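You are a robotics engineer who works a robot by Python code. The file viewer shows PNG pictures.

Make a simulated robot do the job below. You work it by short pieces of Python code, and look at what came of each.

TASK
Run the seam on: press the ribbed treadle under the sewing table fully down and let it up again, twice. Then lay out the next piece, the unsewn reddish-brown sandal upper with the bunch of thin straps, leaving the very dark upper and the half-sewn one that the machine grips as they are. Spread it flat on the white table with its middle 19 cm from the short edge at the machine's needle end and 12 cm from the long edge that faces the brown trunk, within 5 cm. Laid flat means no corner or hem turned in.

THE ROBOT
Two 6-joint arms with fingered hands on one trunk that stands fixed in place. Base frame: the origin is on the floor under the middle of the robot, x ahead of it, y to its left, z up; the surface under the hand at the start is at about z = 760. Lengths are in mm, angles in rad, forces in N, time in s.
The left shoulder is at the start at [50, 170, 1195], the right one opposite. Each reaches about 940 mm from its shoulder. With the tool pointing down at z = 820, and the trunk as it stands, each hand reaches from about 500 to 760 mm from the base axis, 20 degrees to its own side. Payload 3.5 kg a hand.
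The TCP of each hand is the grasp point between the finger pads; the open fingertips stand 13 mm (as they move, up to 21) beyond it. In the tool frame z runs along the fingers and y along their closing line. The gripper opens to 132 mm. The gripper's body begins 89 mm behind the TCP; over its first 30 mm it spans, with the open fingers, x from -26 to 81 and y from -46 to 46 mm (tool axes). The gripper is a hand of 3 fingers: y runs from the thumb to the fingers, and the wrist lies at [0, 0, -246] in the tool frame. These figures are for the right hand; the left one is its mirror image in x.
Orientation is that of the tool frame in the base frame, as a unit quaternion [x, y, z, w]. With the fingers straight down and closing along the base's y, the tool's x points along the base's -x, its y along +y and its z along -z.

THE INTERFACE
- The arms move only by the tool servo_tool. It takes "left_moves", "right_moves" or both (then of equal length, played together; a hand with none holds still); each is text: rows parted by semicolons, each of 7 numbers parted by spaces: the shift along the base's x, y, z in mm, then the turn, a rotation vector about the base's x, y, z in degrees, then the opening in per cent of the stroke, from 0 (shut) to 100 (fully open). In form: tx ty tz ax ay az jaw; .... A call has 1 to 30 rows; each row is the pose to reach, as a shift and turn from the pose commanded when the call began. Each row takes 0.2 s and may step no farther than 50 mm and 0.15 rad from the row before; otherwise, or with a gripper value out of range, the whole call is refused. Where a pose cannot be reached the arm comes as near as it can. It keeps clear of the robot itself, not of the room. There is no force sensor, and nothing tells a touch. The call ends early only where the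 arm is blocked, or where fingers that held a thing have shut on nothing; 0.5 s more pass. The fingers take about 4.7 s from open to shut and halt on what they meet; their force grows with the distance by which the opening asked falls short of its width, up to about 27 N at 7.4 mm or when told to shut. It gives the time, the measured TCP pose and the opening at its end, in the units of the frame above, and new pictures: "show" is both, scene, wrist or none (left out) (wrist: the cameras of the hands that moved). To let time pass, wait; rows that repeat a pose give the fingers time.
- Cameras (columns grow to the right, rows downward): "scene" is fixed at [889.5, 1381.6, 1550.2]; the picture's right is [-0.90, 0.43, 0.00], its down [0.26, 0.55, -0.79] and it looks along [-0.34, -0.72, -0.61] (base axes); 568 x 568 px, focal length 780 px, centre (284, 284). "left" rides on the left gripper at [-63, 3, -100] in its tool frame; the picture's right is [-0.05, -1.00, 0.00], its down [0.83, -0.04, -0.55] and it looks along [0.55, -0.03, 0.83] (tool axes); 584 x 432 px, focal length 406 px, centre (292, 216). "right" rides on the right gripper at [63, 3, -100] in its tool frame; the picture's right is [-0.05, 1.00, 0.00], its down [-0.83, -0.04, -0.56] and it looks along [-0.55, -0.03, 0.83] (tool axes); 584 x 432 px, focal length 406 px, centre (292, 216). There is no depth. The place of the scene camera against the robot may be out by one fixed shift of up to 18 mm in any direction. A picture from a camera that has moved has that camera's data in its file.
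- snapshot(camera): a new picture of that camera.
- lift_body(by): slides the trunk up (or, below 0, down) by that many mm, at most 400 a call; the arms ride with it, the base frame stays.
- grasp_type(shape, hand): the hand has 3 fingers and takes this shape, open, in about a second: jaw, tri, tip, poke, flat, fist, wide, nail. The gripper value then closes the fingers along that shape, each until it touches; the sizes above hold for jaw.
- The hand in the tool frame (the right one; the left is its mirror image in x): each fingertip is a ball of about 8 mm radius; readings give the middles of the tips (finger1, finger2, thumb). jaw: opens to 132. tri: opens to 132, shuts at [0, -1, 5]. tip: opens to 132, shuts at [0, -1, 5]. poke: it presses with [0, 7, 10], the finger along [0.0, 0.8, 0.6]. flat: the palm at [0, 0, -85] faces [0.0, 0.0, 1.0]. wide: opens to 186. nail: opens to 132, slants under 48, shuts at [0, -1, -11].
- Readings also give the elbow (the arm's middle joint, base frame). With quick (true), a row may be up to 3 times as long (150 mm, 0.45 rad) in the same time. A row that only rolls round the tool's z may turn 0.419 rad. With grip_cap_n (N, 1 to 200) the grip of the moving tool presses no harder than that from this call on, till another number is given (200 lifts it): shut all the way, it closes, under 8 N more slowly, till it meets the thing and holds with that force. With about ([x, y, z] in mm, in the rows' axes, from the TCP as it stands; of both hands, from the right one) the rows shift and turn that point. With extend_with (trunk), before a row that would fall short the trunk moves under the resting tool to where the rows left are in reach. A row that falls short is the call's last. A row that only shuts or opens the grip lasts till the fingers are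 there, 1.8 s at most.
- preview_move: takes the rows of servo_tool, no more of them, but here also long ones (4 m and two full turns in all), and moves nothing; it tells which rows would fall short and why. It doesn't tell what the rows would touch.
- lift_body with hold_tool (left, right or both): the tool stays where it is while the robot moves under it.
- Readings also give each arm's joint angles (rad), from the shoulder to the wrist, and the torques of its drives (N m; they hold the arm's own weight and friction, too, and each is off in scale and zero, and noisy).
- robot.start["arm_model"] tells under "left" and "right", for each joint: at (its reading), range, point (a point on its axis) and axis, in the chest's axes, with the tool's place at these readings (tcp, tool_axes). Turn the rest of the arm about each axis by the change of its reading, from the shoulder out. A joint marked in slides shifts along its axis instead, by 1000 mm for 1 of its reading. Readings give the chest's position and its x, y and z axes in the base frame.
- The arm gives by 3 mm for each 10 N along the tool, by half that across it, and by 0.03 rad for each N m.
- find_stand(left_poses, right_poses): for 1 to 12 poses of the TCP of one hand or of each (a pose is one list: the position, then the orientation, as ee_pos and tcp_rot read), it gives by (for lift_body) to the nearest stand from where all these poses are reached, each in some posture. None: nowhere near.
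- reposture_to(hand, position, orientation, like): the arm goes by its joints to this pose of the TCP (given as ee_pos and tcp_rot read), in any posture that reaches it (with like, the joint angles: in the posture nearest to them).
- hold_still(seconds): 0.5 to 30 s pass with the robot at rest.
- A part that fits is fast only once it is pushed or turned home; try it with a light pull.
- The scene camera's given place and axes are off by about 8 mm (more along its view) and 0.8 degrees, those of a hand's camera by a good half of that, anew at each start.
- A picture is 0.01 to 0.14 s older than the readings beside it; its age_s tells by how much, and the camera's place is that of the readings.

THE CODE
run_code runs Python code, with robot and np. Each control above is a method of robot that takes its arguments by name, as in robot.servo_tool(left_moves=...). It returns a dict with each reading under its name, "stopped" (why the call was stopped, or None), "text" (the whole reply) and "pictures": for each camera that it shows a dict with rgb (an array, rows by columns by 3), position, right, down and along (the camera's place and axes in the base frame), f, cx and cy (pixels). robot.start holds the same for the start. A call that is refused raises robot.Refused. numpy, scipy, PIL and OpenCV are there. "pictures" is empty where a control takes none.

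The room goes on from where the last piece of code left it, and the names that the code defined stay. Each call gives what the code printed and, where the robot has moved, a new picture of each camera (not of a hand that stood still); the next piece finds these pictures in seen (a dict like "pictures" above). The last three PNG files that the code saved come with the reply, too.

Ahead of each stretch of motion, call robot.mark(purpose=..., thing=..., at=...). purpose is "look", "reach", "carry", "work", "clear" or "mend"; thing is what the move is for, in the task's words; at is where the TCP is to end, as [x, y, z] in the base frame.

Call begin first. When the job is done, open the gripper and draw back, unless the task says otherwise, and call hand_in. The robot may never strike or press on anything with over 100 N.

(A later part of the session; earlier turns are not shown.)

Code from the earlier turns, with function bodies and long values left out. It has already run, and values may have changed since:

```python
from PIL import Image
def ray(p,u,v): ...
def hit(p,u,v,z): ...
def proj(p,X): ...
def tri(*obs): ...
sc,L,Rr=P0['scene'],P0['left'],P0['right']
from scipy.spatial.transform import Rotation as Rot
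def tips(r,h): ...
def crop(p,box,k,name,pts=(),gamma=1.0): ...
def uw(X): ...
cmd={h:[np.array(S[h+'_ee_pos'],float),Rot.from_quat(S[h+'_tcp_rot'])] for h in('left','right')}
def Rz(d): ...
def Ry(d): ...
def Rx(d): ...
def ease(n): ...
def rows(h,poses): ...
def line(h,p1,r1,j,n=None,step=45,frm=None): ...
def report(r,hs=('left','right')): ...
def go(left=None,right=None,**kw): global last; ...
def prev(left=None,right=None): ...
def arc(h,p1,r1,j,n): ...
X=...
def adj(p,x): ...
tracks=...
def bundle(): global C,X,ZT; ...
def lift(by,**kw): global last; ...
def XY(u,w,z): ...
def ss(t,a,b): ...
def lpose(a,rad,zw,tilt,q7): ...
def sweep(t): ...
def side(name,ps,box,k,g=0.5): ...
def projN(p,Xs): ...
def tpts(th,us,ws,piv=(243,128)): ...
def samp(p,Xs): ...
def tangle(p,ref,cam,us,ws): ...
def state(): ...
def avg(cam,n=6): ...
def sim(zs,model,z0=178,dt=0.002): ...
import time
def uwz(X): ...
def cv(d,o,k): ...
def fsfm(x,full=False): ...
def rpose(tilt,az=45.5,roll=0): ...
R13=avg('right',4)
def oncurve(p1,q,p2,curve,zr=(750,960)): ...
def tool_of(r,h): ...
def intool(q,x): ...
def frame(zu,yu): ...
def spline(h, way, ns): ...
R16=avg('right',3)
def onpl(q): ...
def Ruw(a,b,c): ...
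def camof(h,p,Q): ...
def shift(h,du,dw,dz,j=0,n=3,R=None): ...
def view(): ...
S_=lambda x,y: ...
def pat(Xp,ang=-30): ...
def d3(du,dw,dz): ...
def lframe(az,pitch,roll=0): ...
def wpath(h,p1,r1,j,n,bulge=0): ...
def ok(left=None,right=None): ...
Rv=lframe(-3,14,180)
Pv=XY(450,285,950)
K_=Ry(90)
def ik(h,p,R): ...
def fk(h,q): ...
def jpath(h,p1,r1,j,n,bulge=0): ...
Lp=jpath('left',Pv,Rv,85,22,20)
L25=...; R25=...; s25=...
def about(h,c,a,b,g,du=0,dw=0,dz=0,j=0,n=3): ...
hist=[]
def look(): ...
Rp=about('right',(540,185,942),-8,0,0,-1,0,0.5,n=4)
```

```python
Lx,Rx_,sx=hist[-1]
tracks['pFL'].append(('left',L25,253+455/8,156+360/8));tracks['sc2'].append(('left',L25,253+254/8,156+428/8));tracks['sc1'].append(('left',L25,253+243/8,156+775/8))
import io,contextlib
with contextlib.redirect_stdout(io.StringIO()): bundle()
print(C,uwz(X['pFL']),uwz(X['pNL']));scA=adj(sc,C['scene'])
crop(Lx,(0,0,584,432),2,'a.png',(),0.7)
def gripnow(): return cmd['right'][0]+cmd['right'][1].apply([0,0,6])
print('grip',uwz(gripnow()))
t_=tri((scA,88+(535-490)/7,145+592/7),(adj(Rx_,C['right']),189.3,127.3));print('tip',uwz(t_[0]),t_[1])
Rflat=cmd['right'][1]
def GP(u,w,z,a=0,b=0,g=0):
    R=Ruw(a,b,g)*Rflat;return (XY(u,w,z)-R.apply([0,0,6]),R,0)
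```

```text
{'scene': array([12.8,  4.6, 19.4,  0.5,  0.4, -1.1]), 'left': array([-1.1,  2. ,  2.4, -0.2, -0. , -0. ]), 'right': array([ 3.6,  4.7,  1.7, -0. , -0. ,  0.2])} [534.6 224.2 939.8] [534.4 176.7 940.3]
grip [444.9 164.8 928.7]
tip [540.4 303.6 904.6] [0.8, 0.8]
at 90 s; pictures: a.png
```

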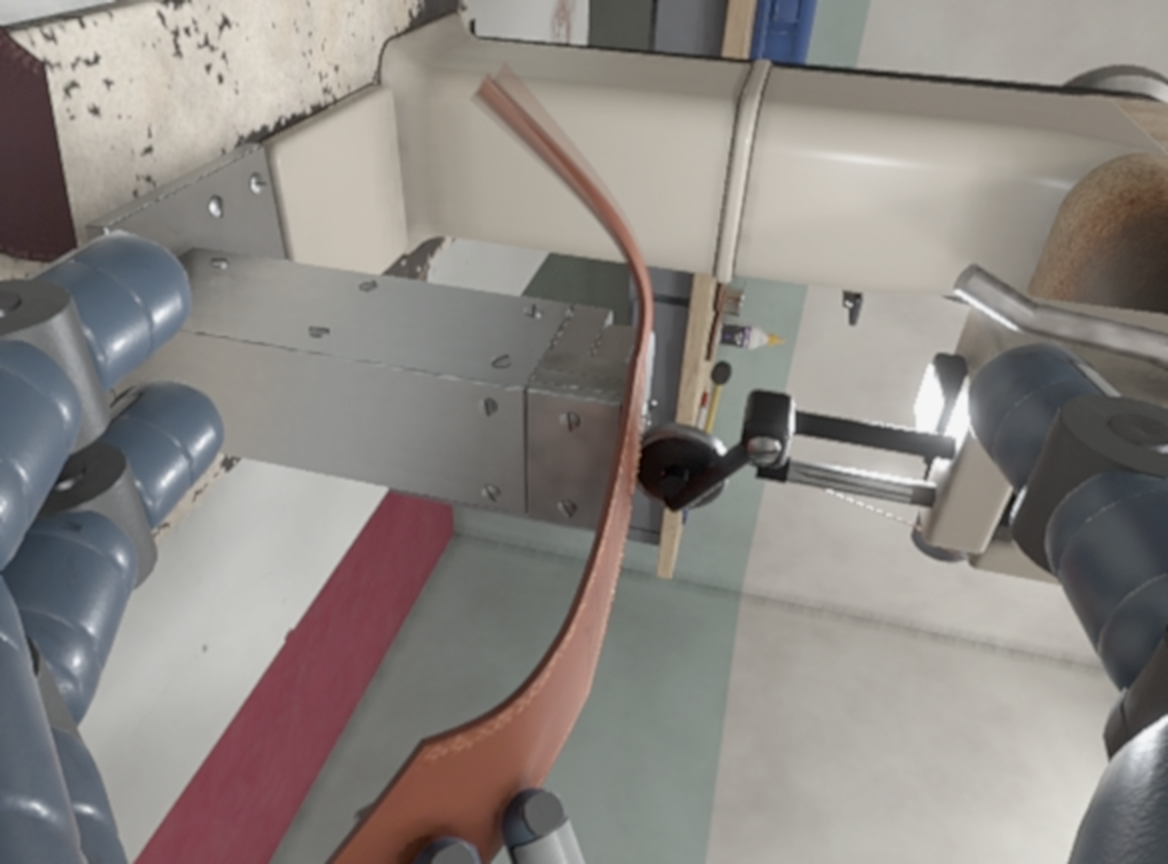

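```python
Rp=spline('right',[GP(424,158,942),GP(408,78,1036,-25,0,-5),GP(470,78,1040,-25,2,-5),GP(476,106,1016,-12,3,-2),GP(477,128,954,0,5,0)],[3,7,4,4,5])
if ok(right=Rp):
    robot.mark(purpose='mend',thing='half-sewn upper, back under the roller foot',at=[float(x) for x in Rp[-1][0]])
    r=go(right=Rp);time.sleep(0.5);look()
```

```text
every row is in reach
t 95.2 stopped None chest [0.8, 0.3, 1010.3]
right [536.8, 308.7, 952.4] err [ 1.8  0.4 -1.6] rot err [-0.2 -0.1 -0.2] w 0.0 
   q [-0.859, 1.436, 0.0, 0.024, -2.117, -0.271, 1.541] tau [-0.59, 10.57, 0.17, -2.49, -0.26, -0.73, 0.1] 
   tips [[12.2, 8.2, 6.9], [-12.2, 8.2, 7.1], [-0.3, -7.9, 5.3]]
at 96 s; pictures: scene, right, a.png, b.png, c.png
```

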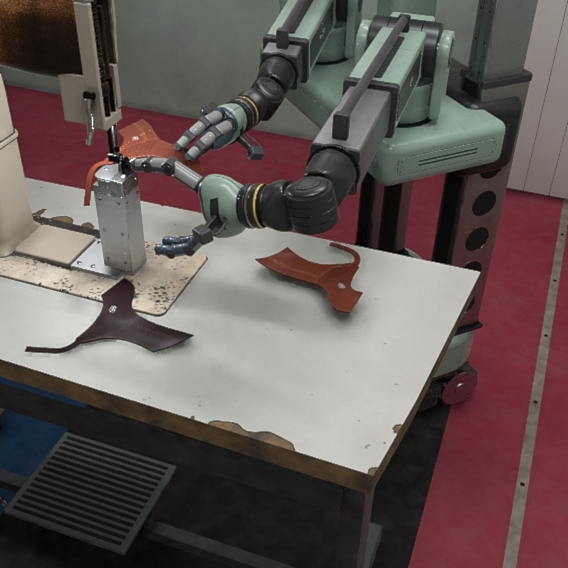

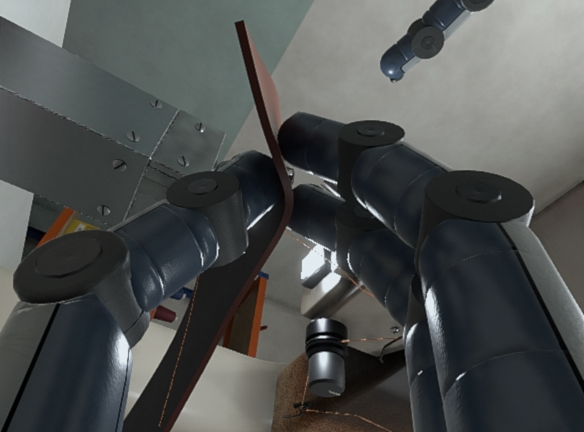

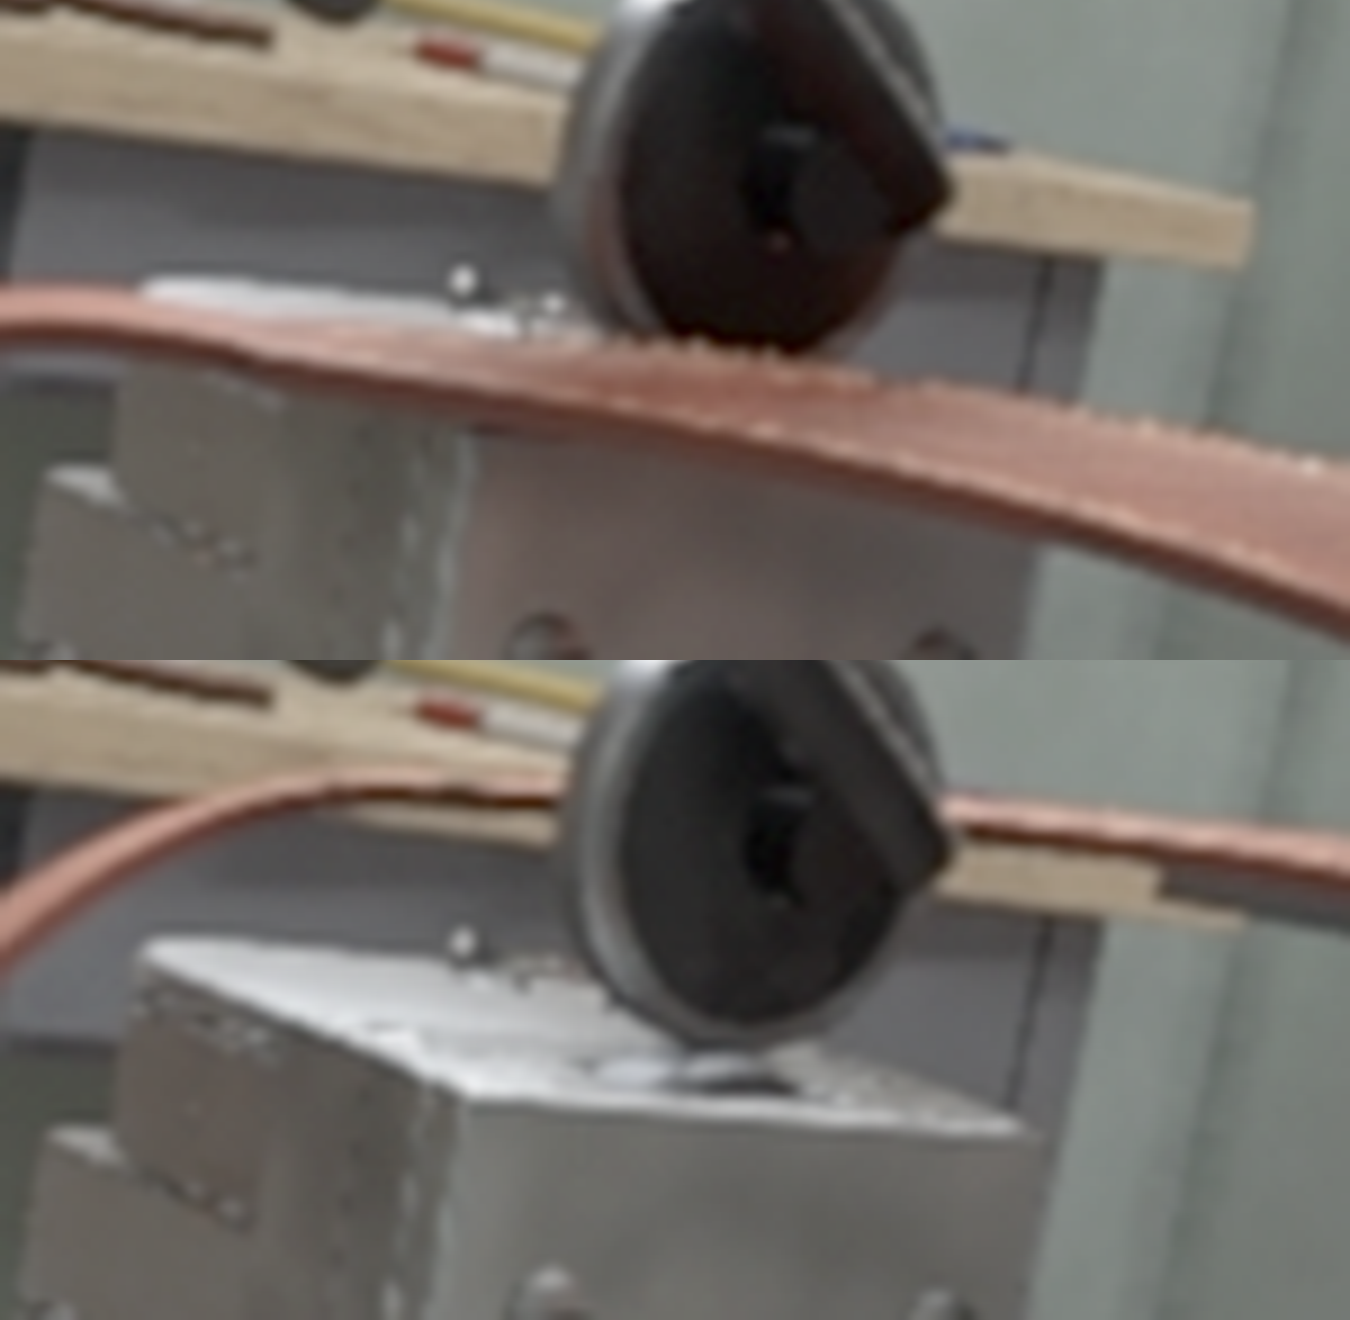

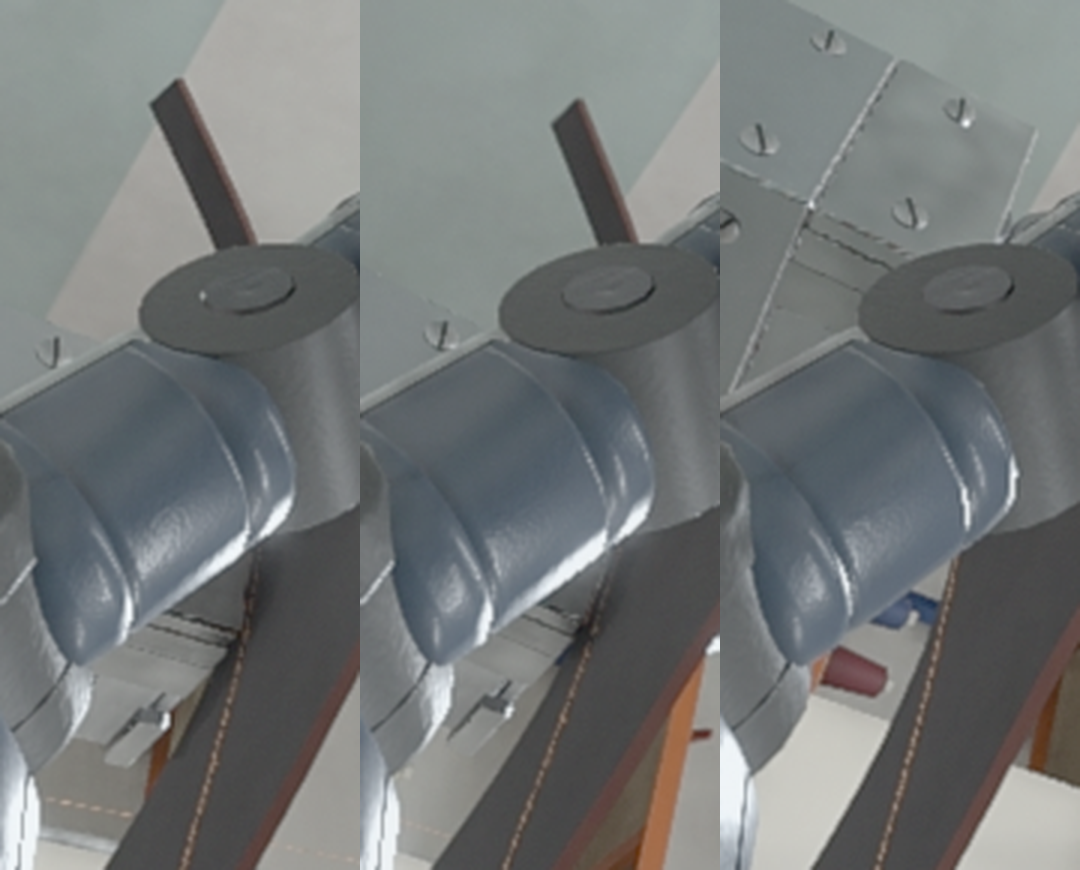

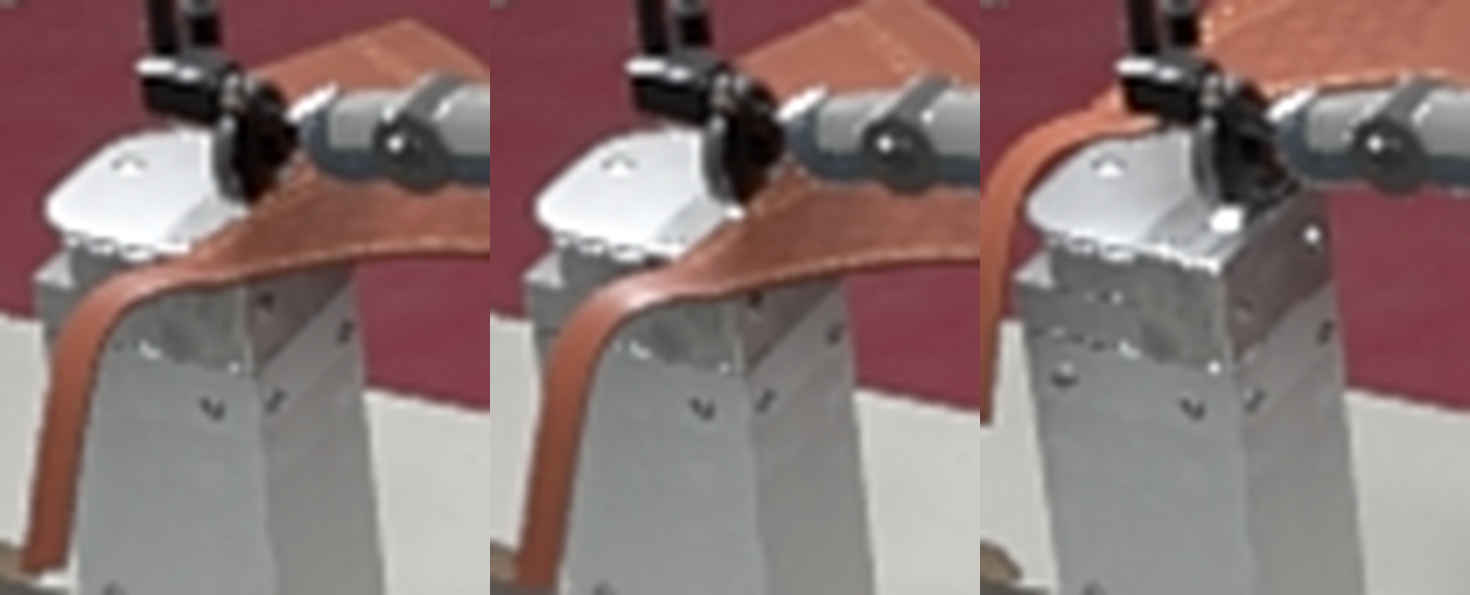

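```python
Lx,Rx_,sx=hist[-1];LA=adj(Lx,C['left'])
L_=lambda X_,Y_:(375-(Y_-660+150)/9,150+X_/9)
fe=[L_(*q) for q in [(330,795),(455,794),(1000,832),(1200,852),(1350,872),(1700,930)]]
for q in [(1150,130),(1270,88),(1330,78),(1420,73)]:
    v=oncurve(scA,(88+(q[0]-980)/7,145+q[1]/7),LA,fe,(900,990));print(uwz(v[0]),v[1])
print('nip',uwz(tri((LA,*L_(725,1050)),(adj(R13,C['right']),395+385/8,270+455/8),(adj(R16,C['right']),254.6,324))[0]))
crop(Lx,(0,0,584,432),2,'a.png',(),0.7)
```

```text
[562.7 200.  956. ] 0.2
[544.3 178.9 959.5] 0.2
[533.1 171.9 960.8] 0.0
[514.6 164.6 962. ] 0.1
nip [541.9 199.3 942.9]
at 96 s; pictures: a.png
```

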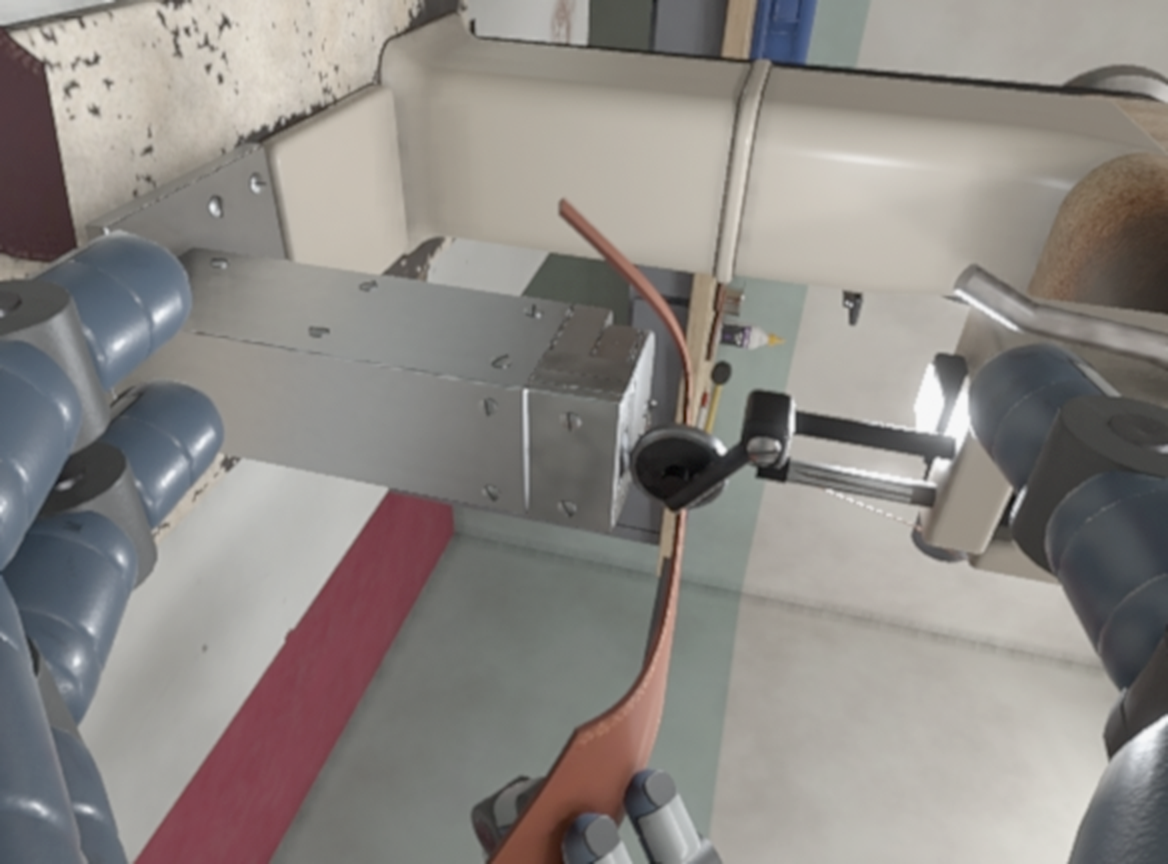

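```python
Rp=spline('right',[GP(483,134,936,1,3,0),GP(484,140,933.5,1,3,0),GP(484,150,933.5,1,3,0)],[3,2,3])
if ok(right=Rp): r=go(right=Rp);look()
```

```text
every row is in reach
t 97.8 stopped None chest [0.8, 0.3, 1010.3]
right [556.8, 318.6, 931.9] err [ 1.4 -0.5 -1.4] rot err [-0.1  0.1 -0.3] w 0.0 
   q [-0.84, 1.388, 0.0, 0.049, -2.347, -0.298, 1.745] tau [-0.44, 11.7, 0.15, -2.66, -0.06, -0.96, 0.03] 
   tips [[12.2, 8.2, 6.9], [-13.3, 6.8, 6.8], [-0.3, -7.9, 5.3]]
at 98 s; pictures: scene, right, a.png, b.png, c.png
```

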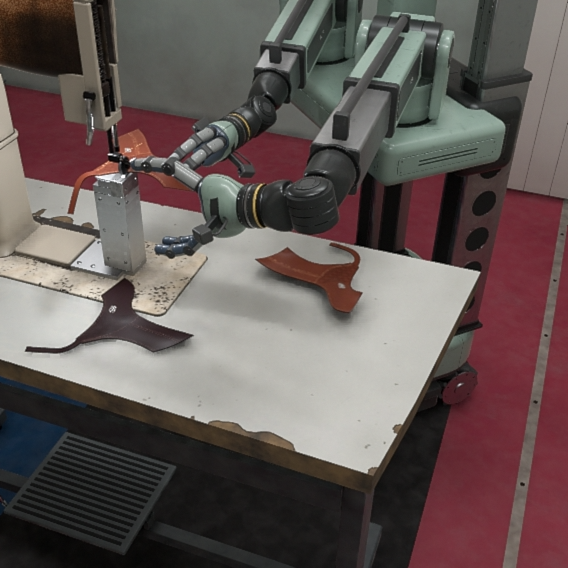

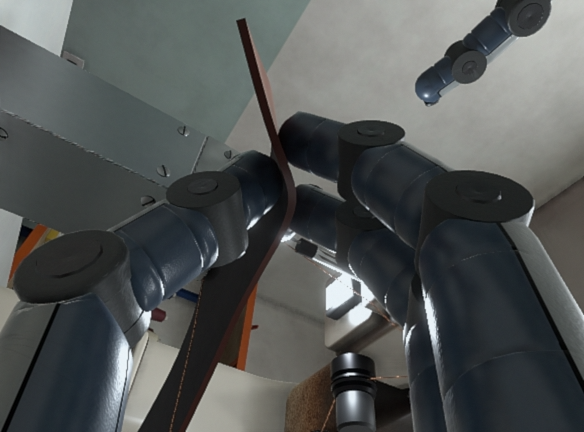

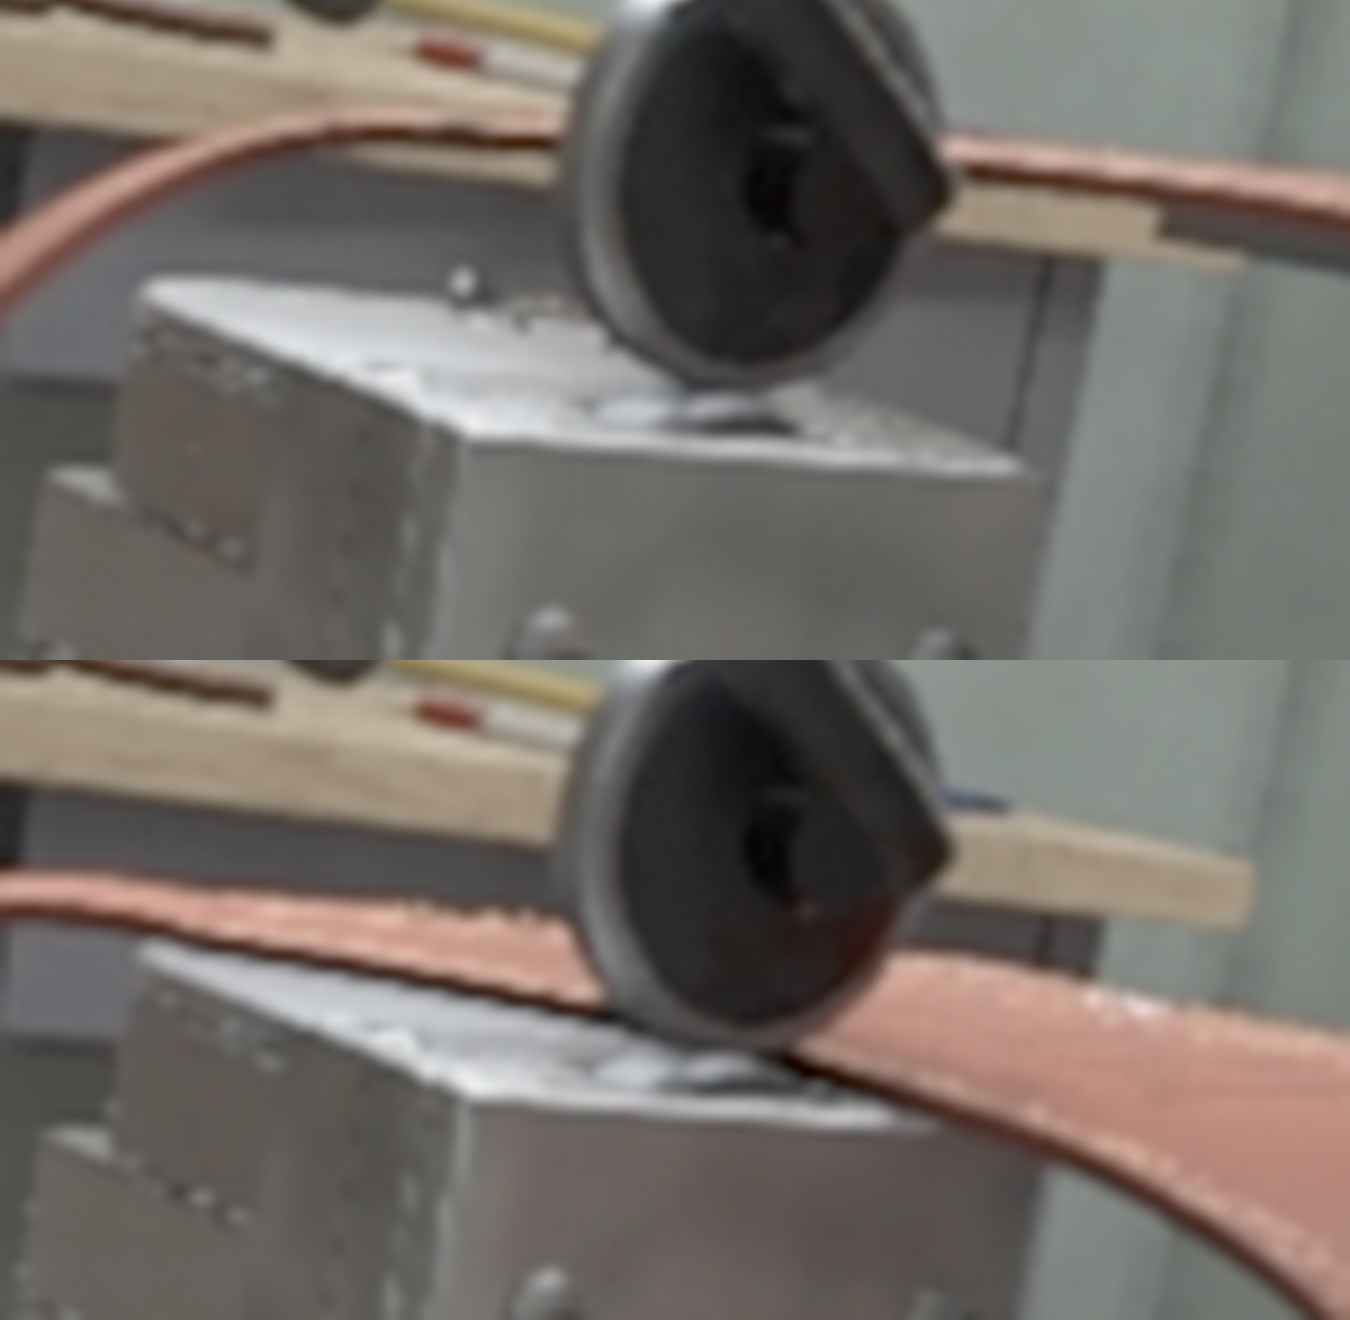

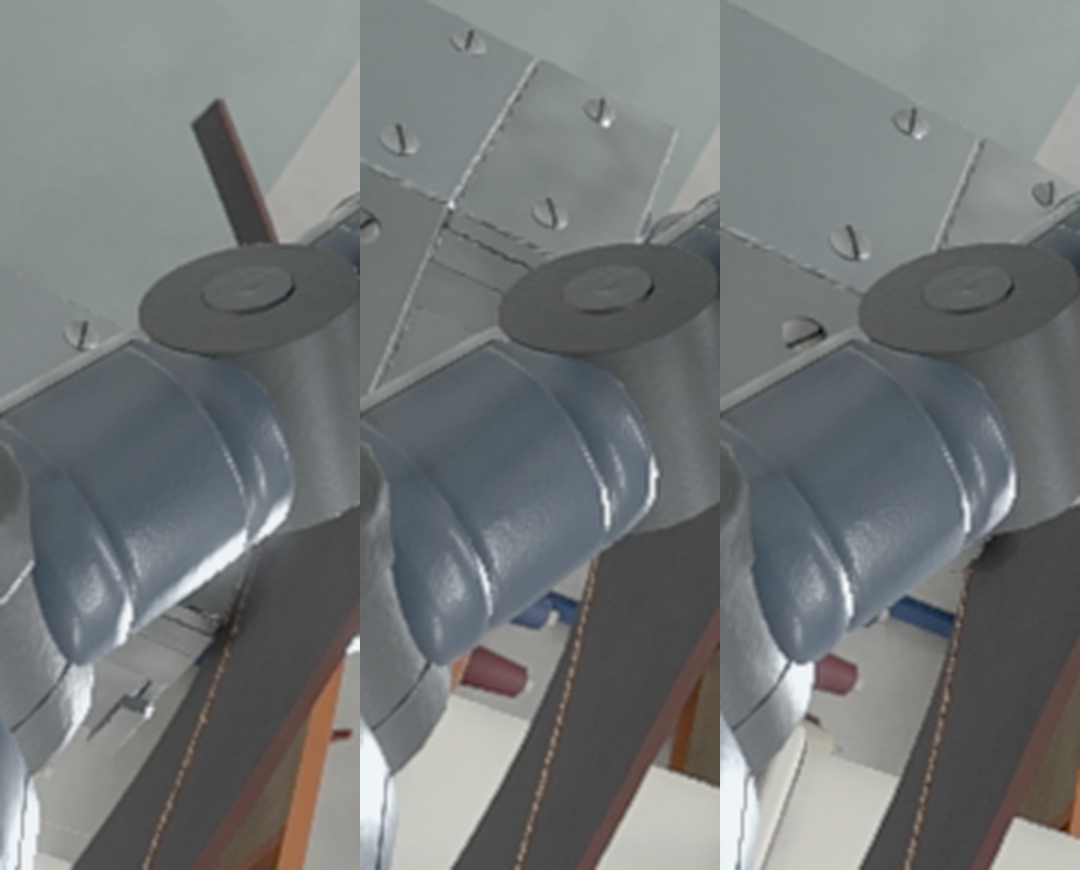

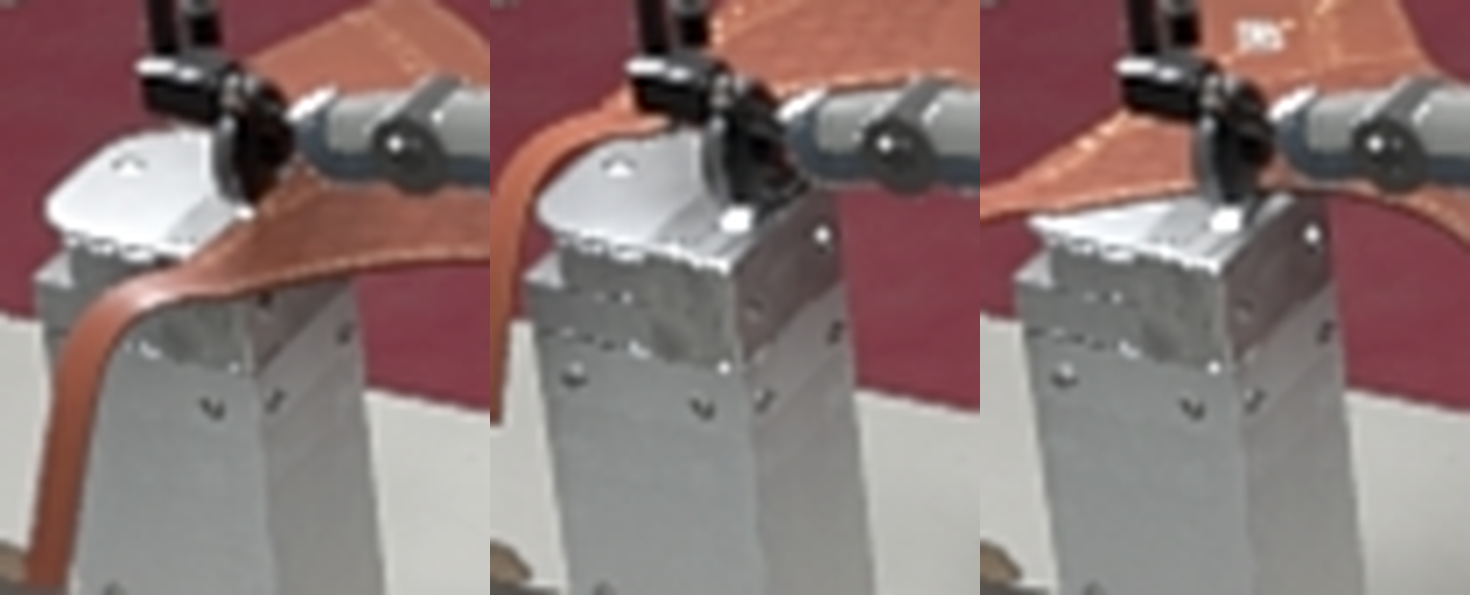

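```python
Rp=spline('right',[GP(483.5,156,936,0,3,2)],[4])
if ok(right=Rp): r=go(right=Rp);look()
side('c.png',[h_[2] for h_ in hist[-2:]],(55,115,205,235),5,0.8)
```

```text
every row is in reach
t 99.0 stopped None chest [0.7, 0.3, 1010.3]
right [560.4, 321.6, 933.0] err [ 1.  -2.  -2.9] rot err [ 0.1 -0.4 -0.2] w 0.0 
   q [-0.822, 1.398, 0.0, 0.051, -2.443, -0.25, 1.833] tau [1.39, 11.97, 0.2, -0.91, -0.05, -0.98, 0.1] 
   tips [[12.2, 8.2, 6.9], [-12.1, 7.0, 6.5], [-0.3, -7.9, 5.3]]
at 99 s; pictures: scene, right, a.png, b.png, c.png
```

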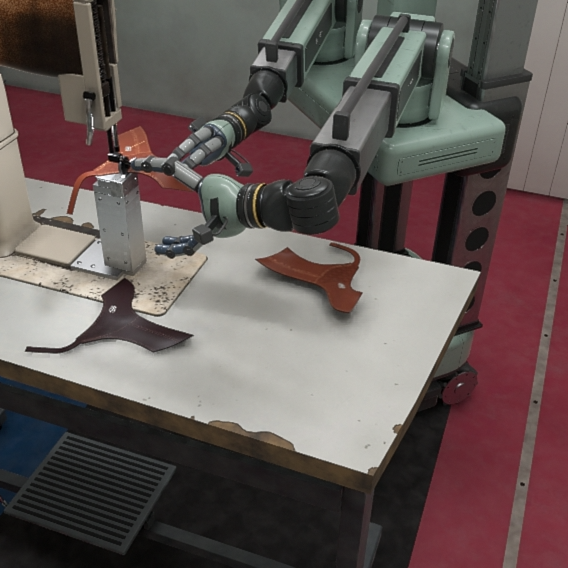

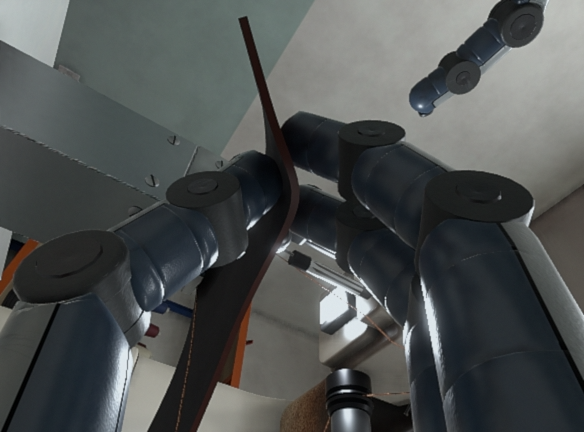

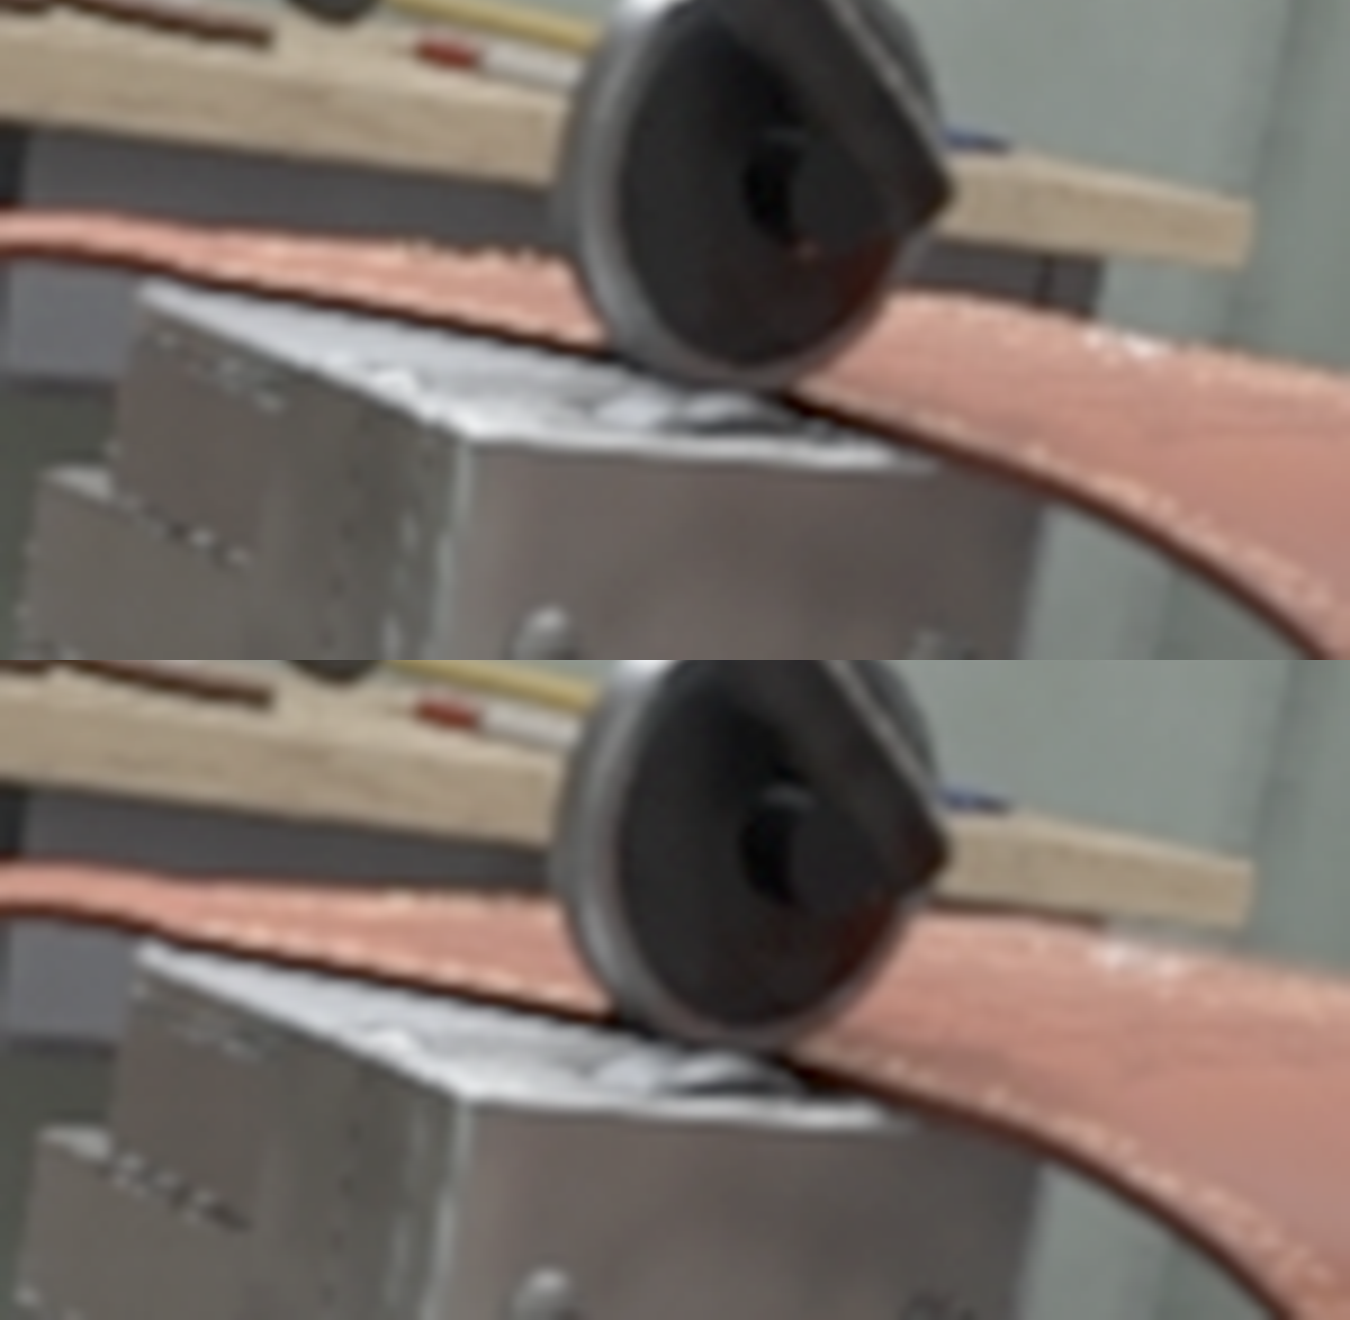

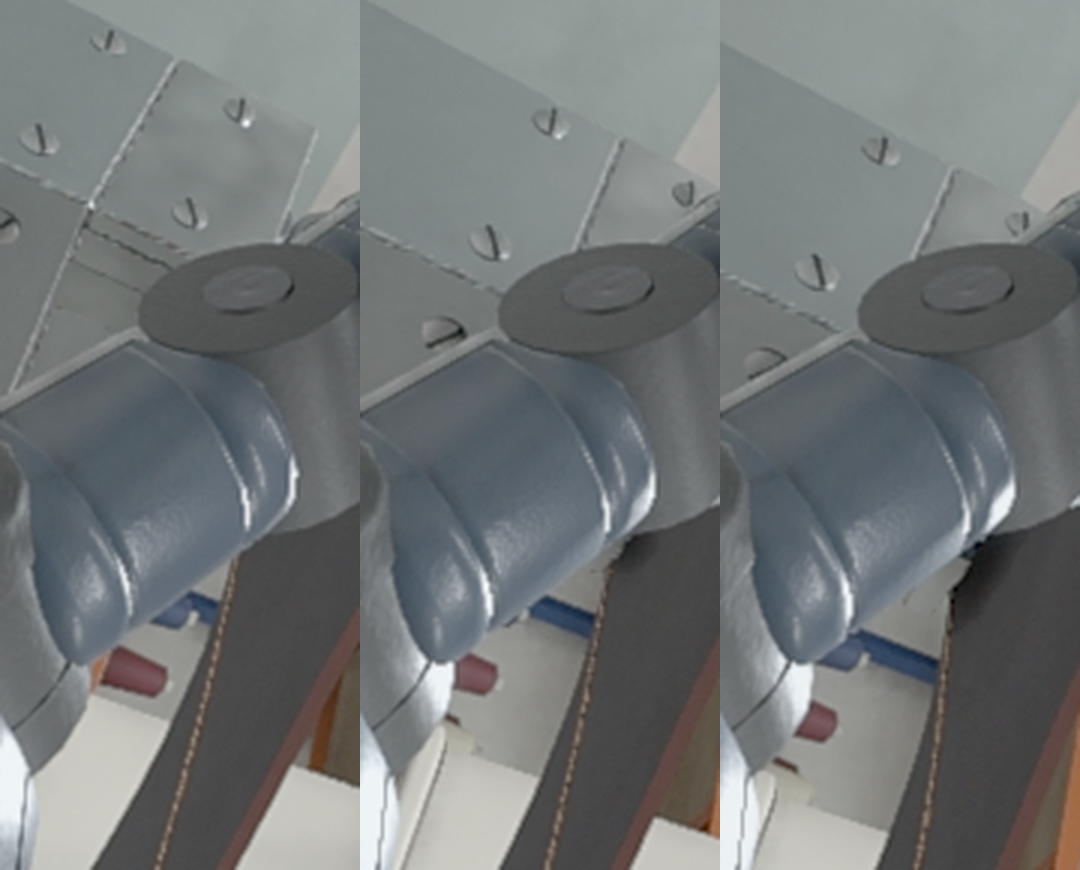

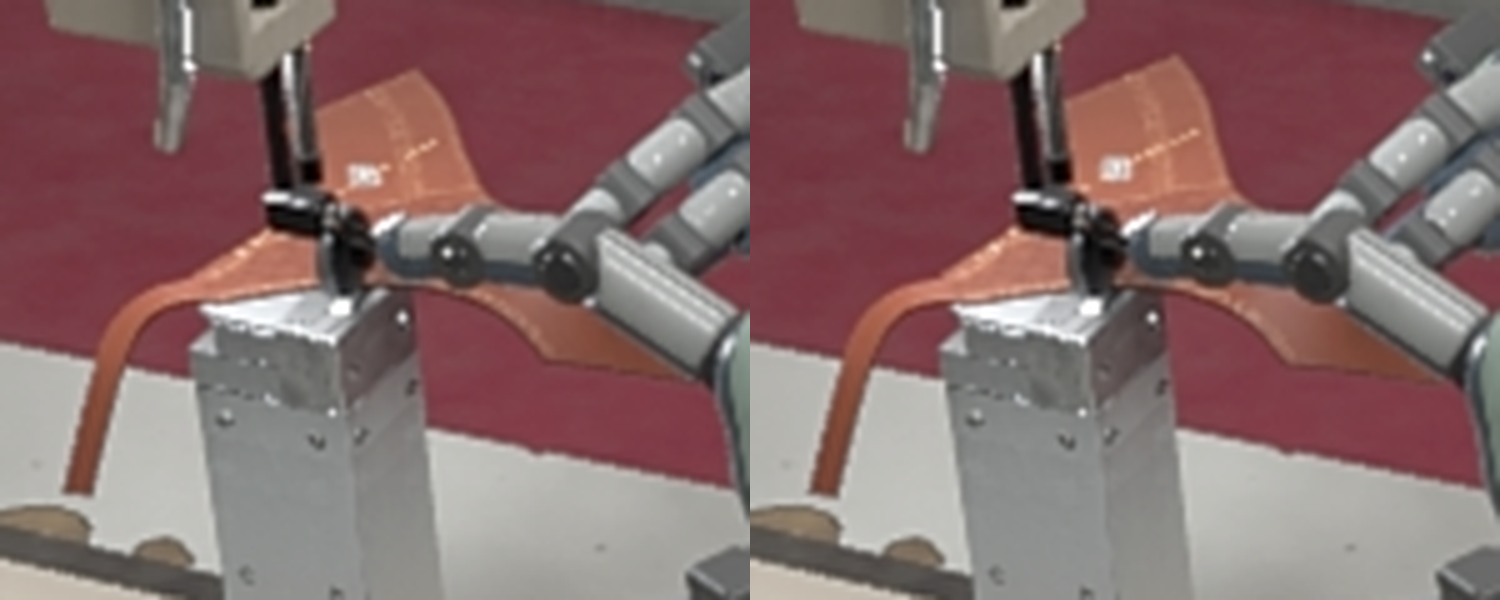

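```python
Rp=spline('right',[GP(484,152,934.5,1,5,0.5)],[2]);Rp.append((Rp[-1][0],Rp[-1][1],22))
r=go(right=Rp);look()
side('c.png',[h_[2] for h_ in hist[-2:]],(55,115,205,235),5,0.8)
crop(hist[-1][0],(0,0,584,432),2,'b.png',(),0.7)
```

```text
t 100.5 stopped None chest [0.9, 0.4, 1010.3]
right [559.1, 319.5, 933.4] err [ 2.3 -1.  -1. ] rot err [ 0.  -0.2  0.2] w 29.3 
   q [-0.833, 1.393, 0.0, 0.051, -2.381, -0.278, 1.81] tau [-0.49, 11.71, 0.23, -3.88, -0.13, -0.82, 0.06] 
   tips [[12.2, 23.0, 5.5], [-12.5, 21.6, 5.3], [-0.3, -24.2, 4.2]]
at 101 s; pictures: scene, right, a.png, c.png, b.png
```

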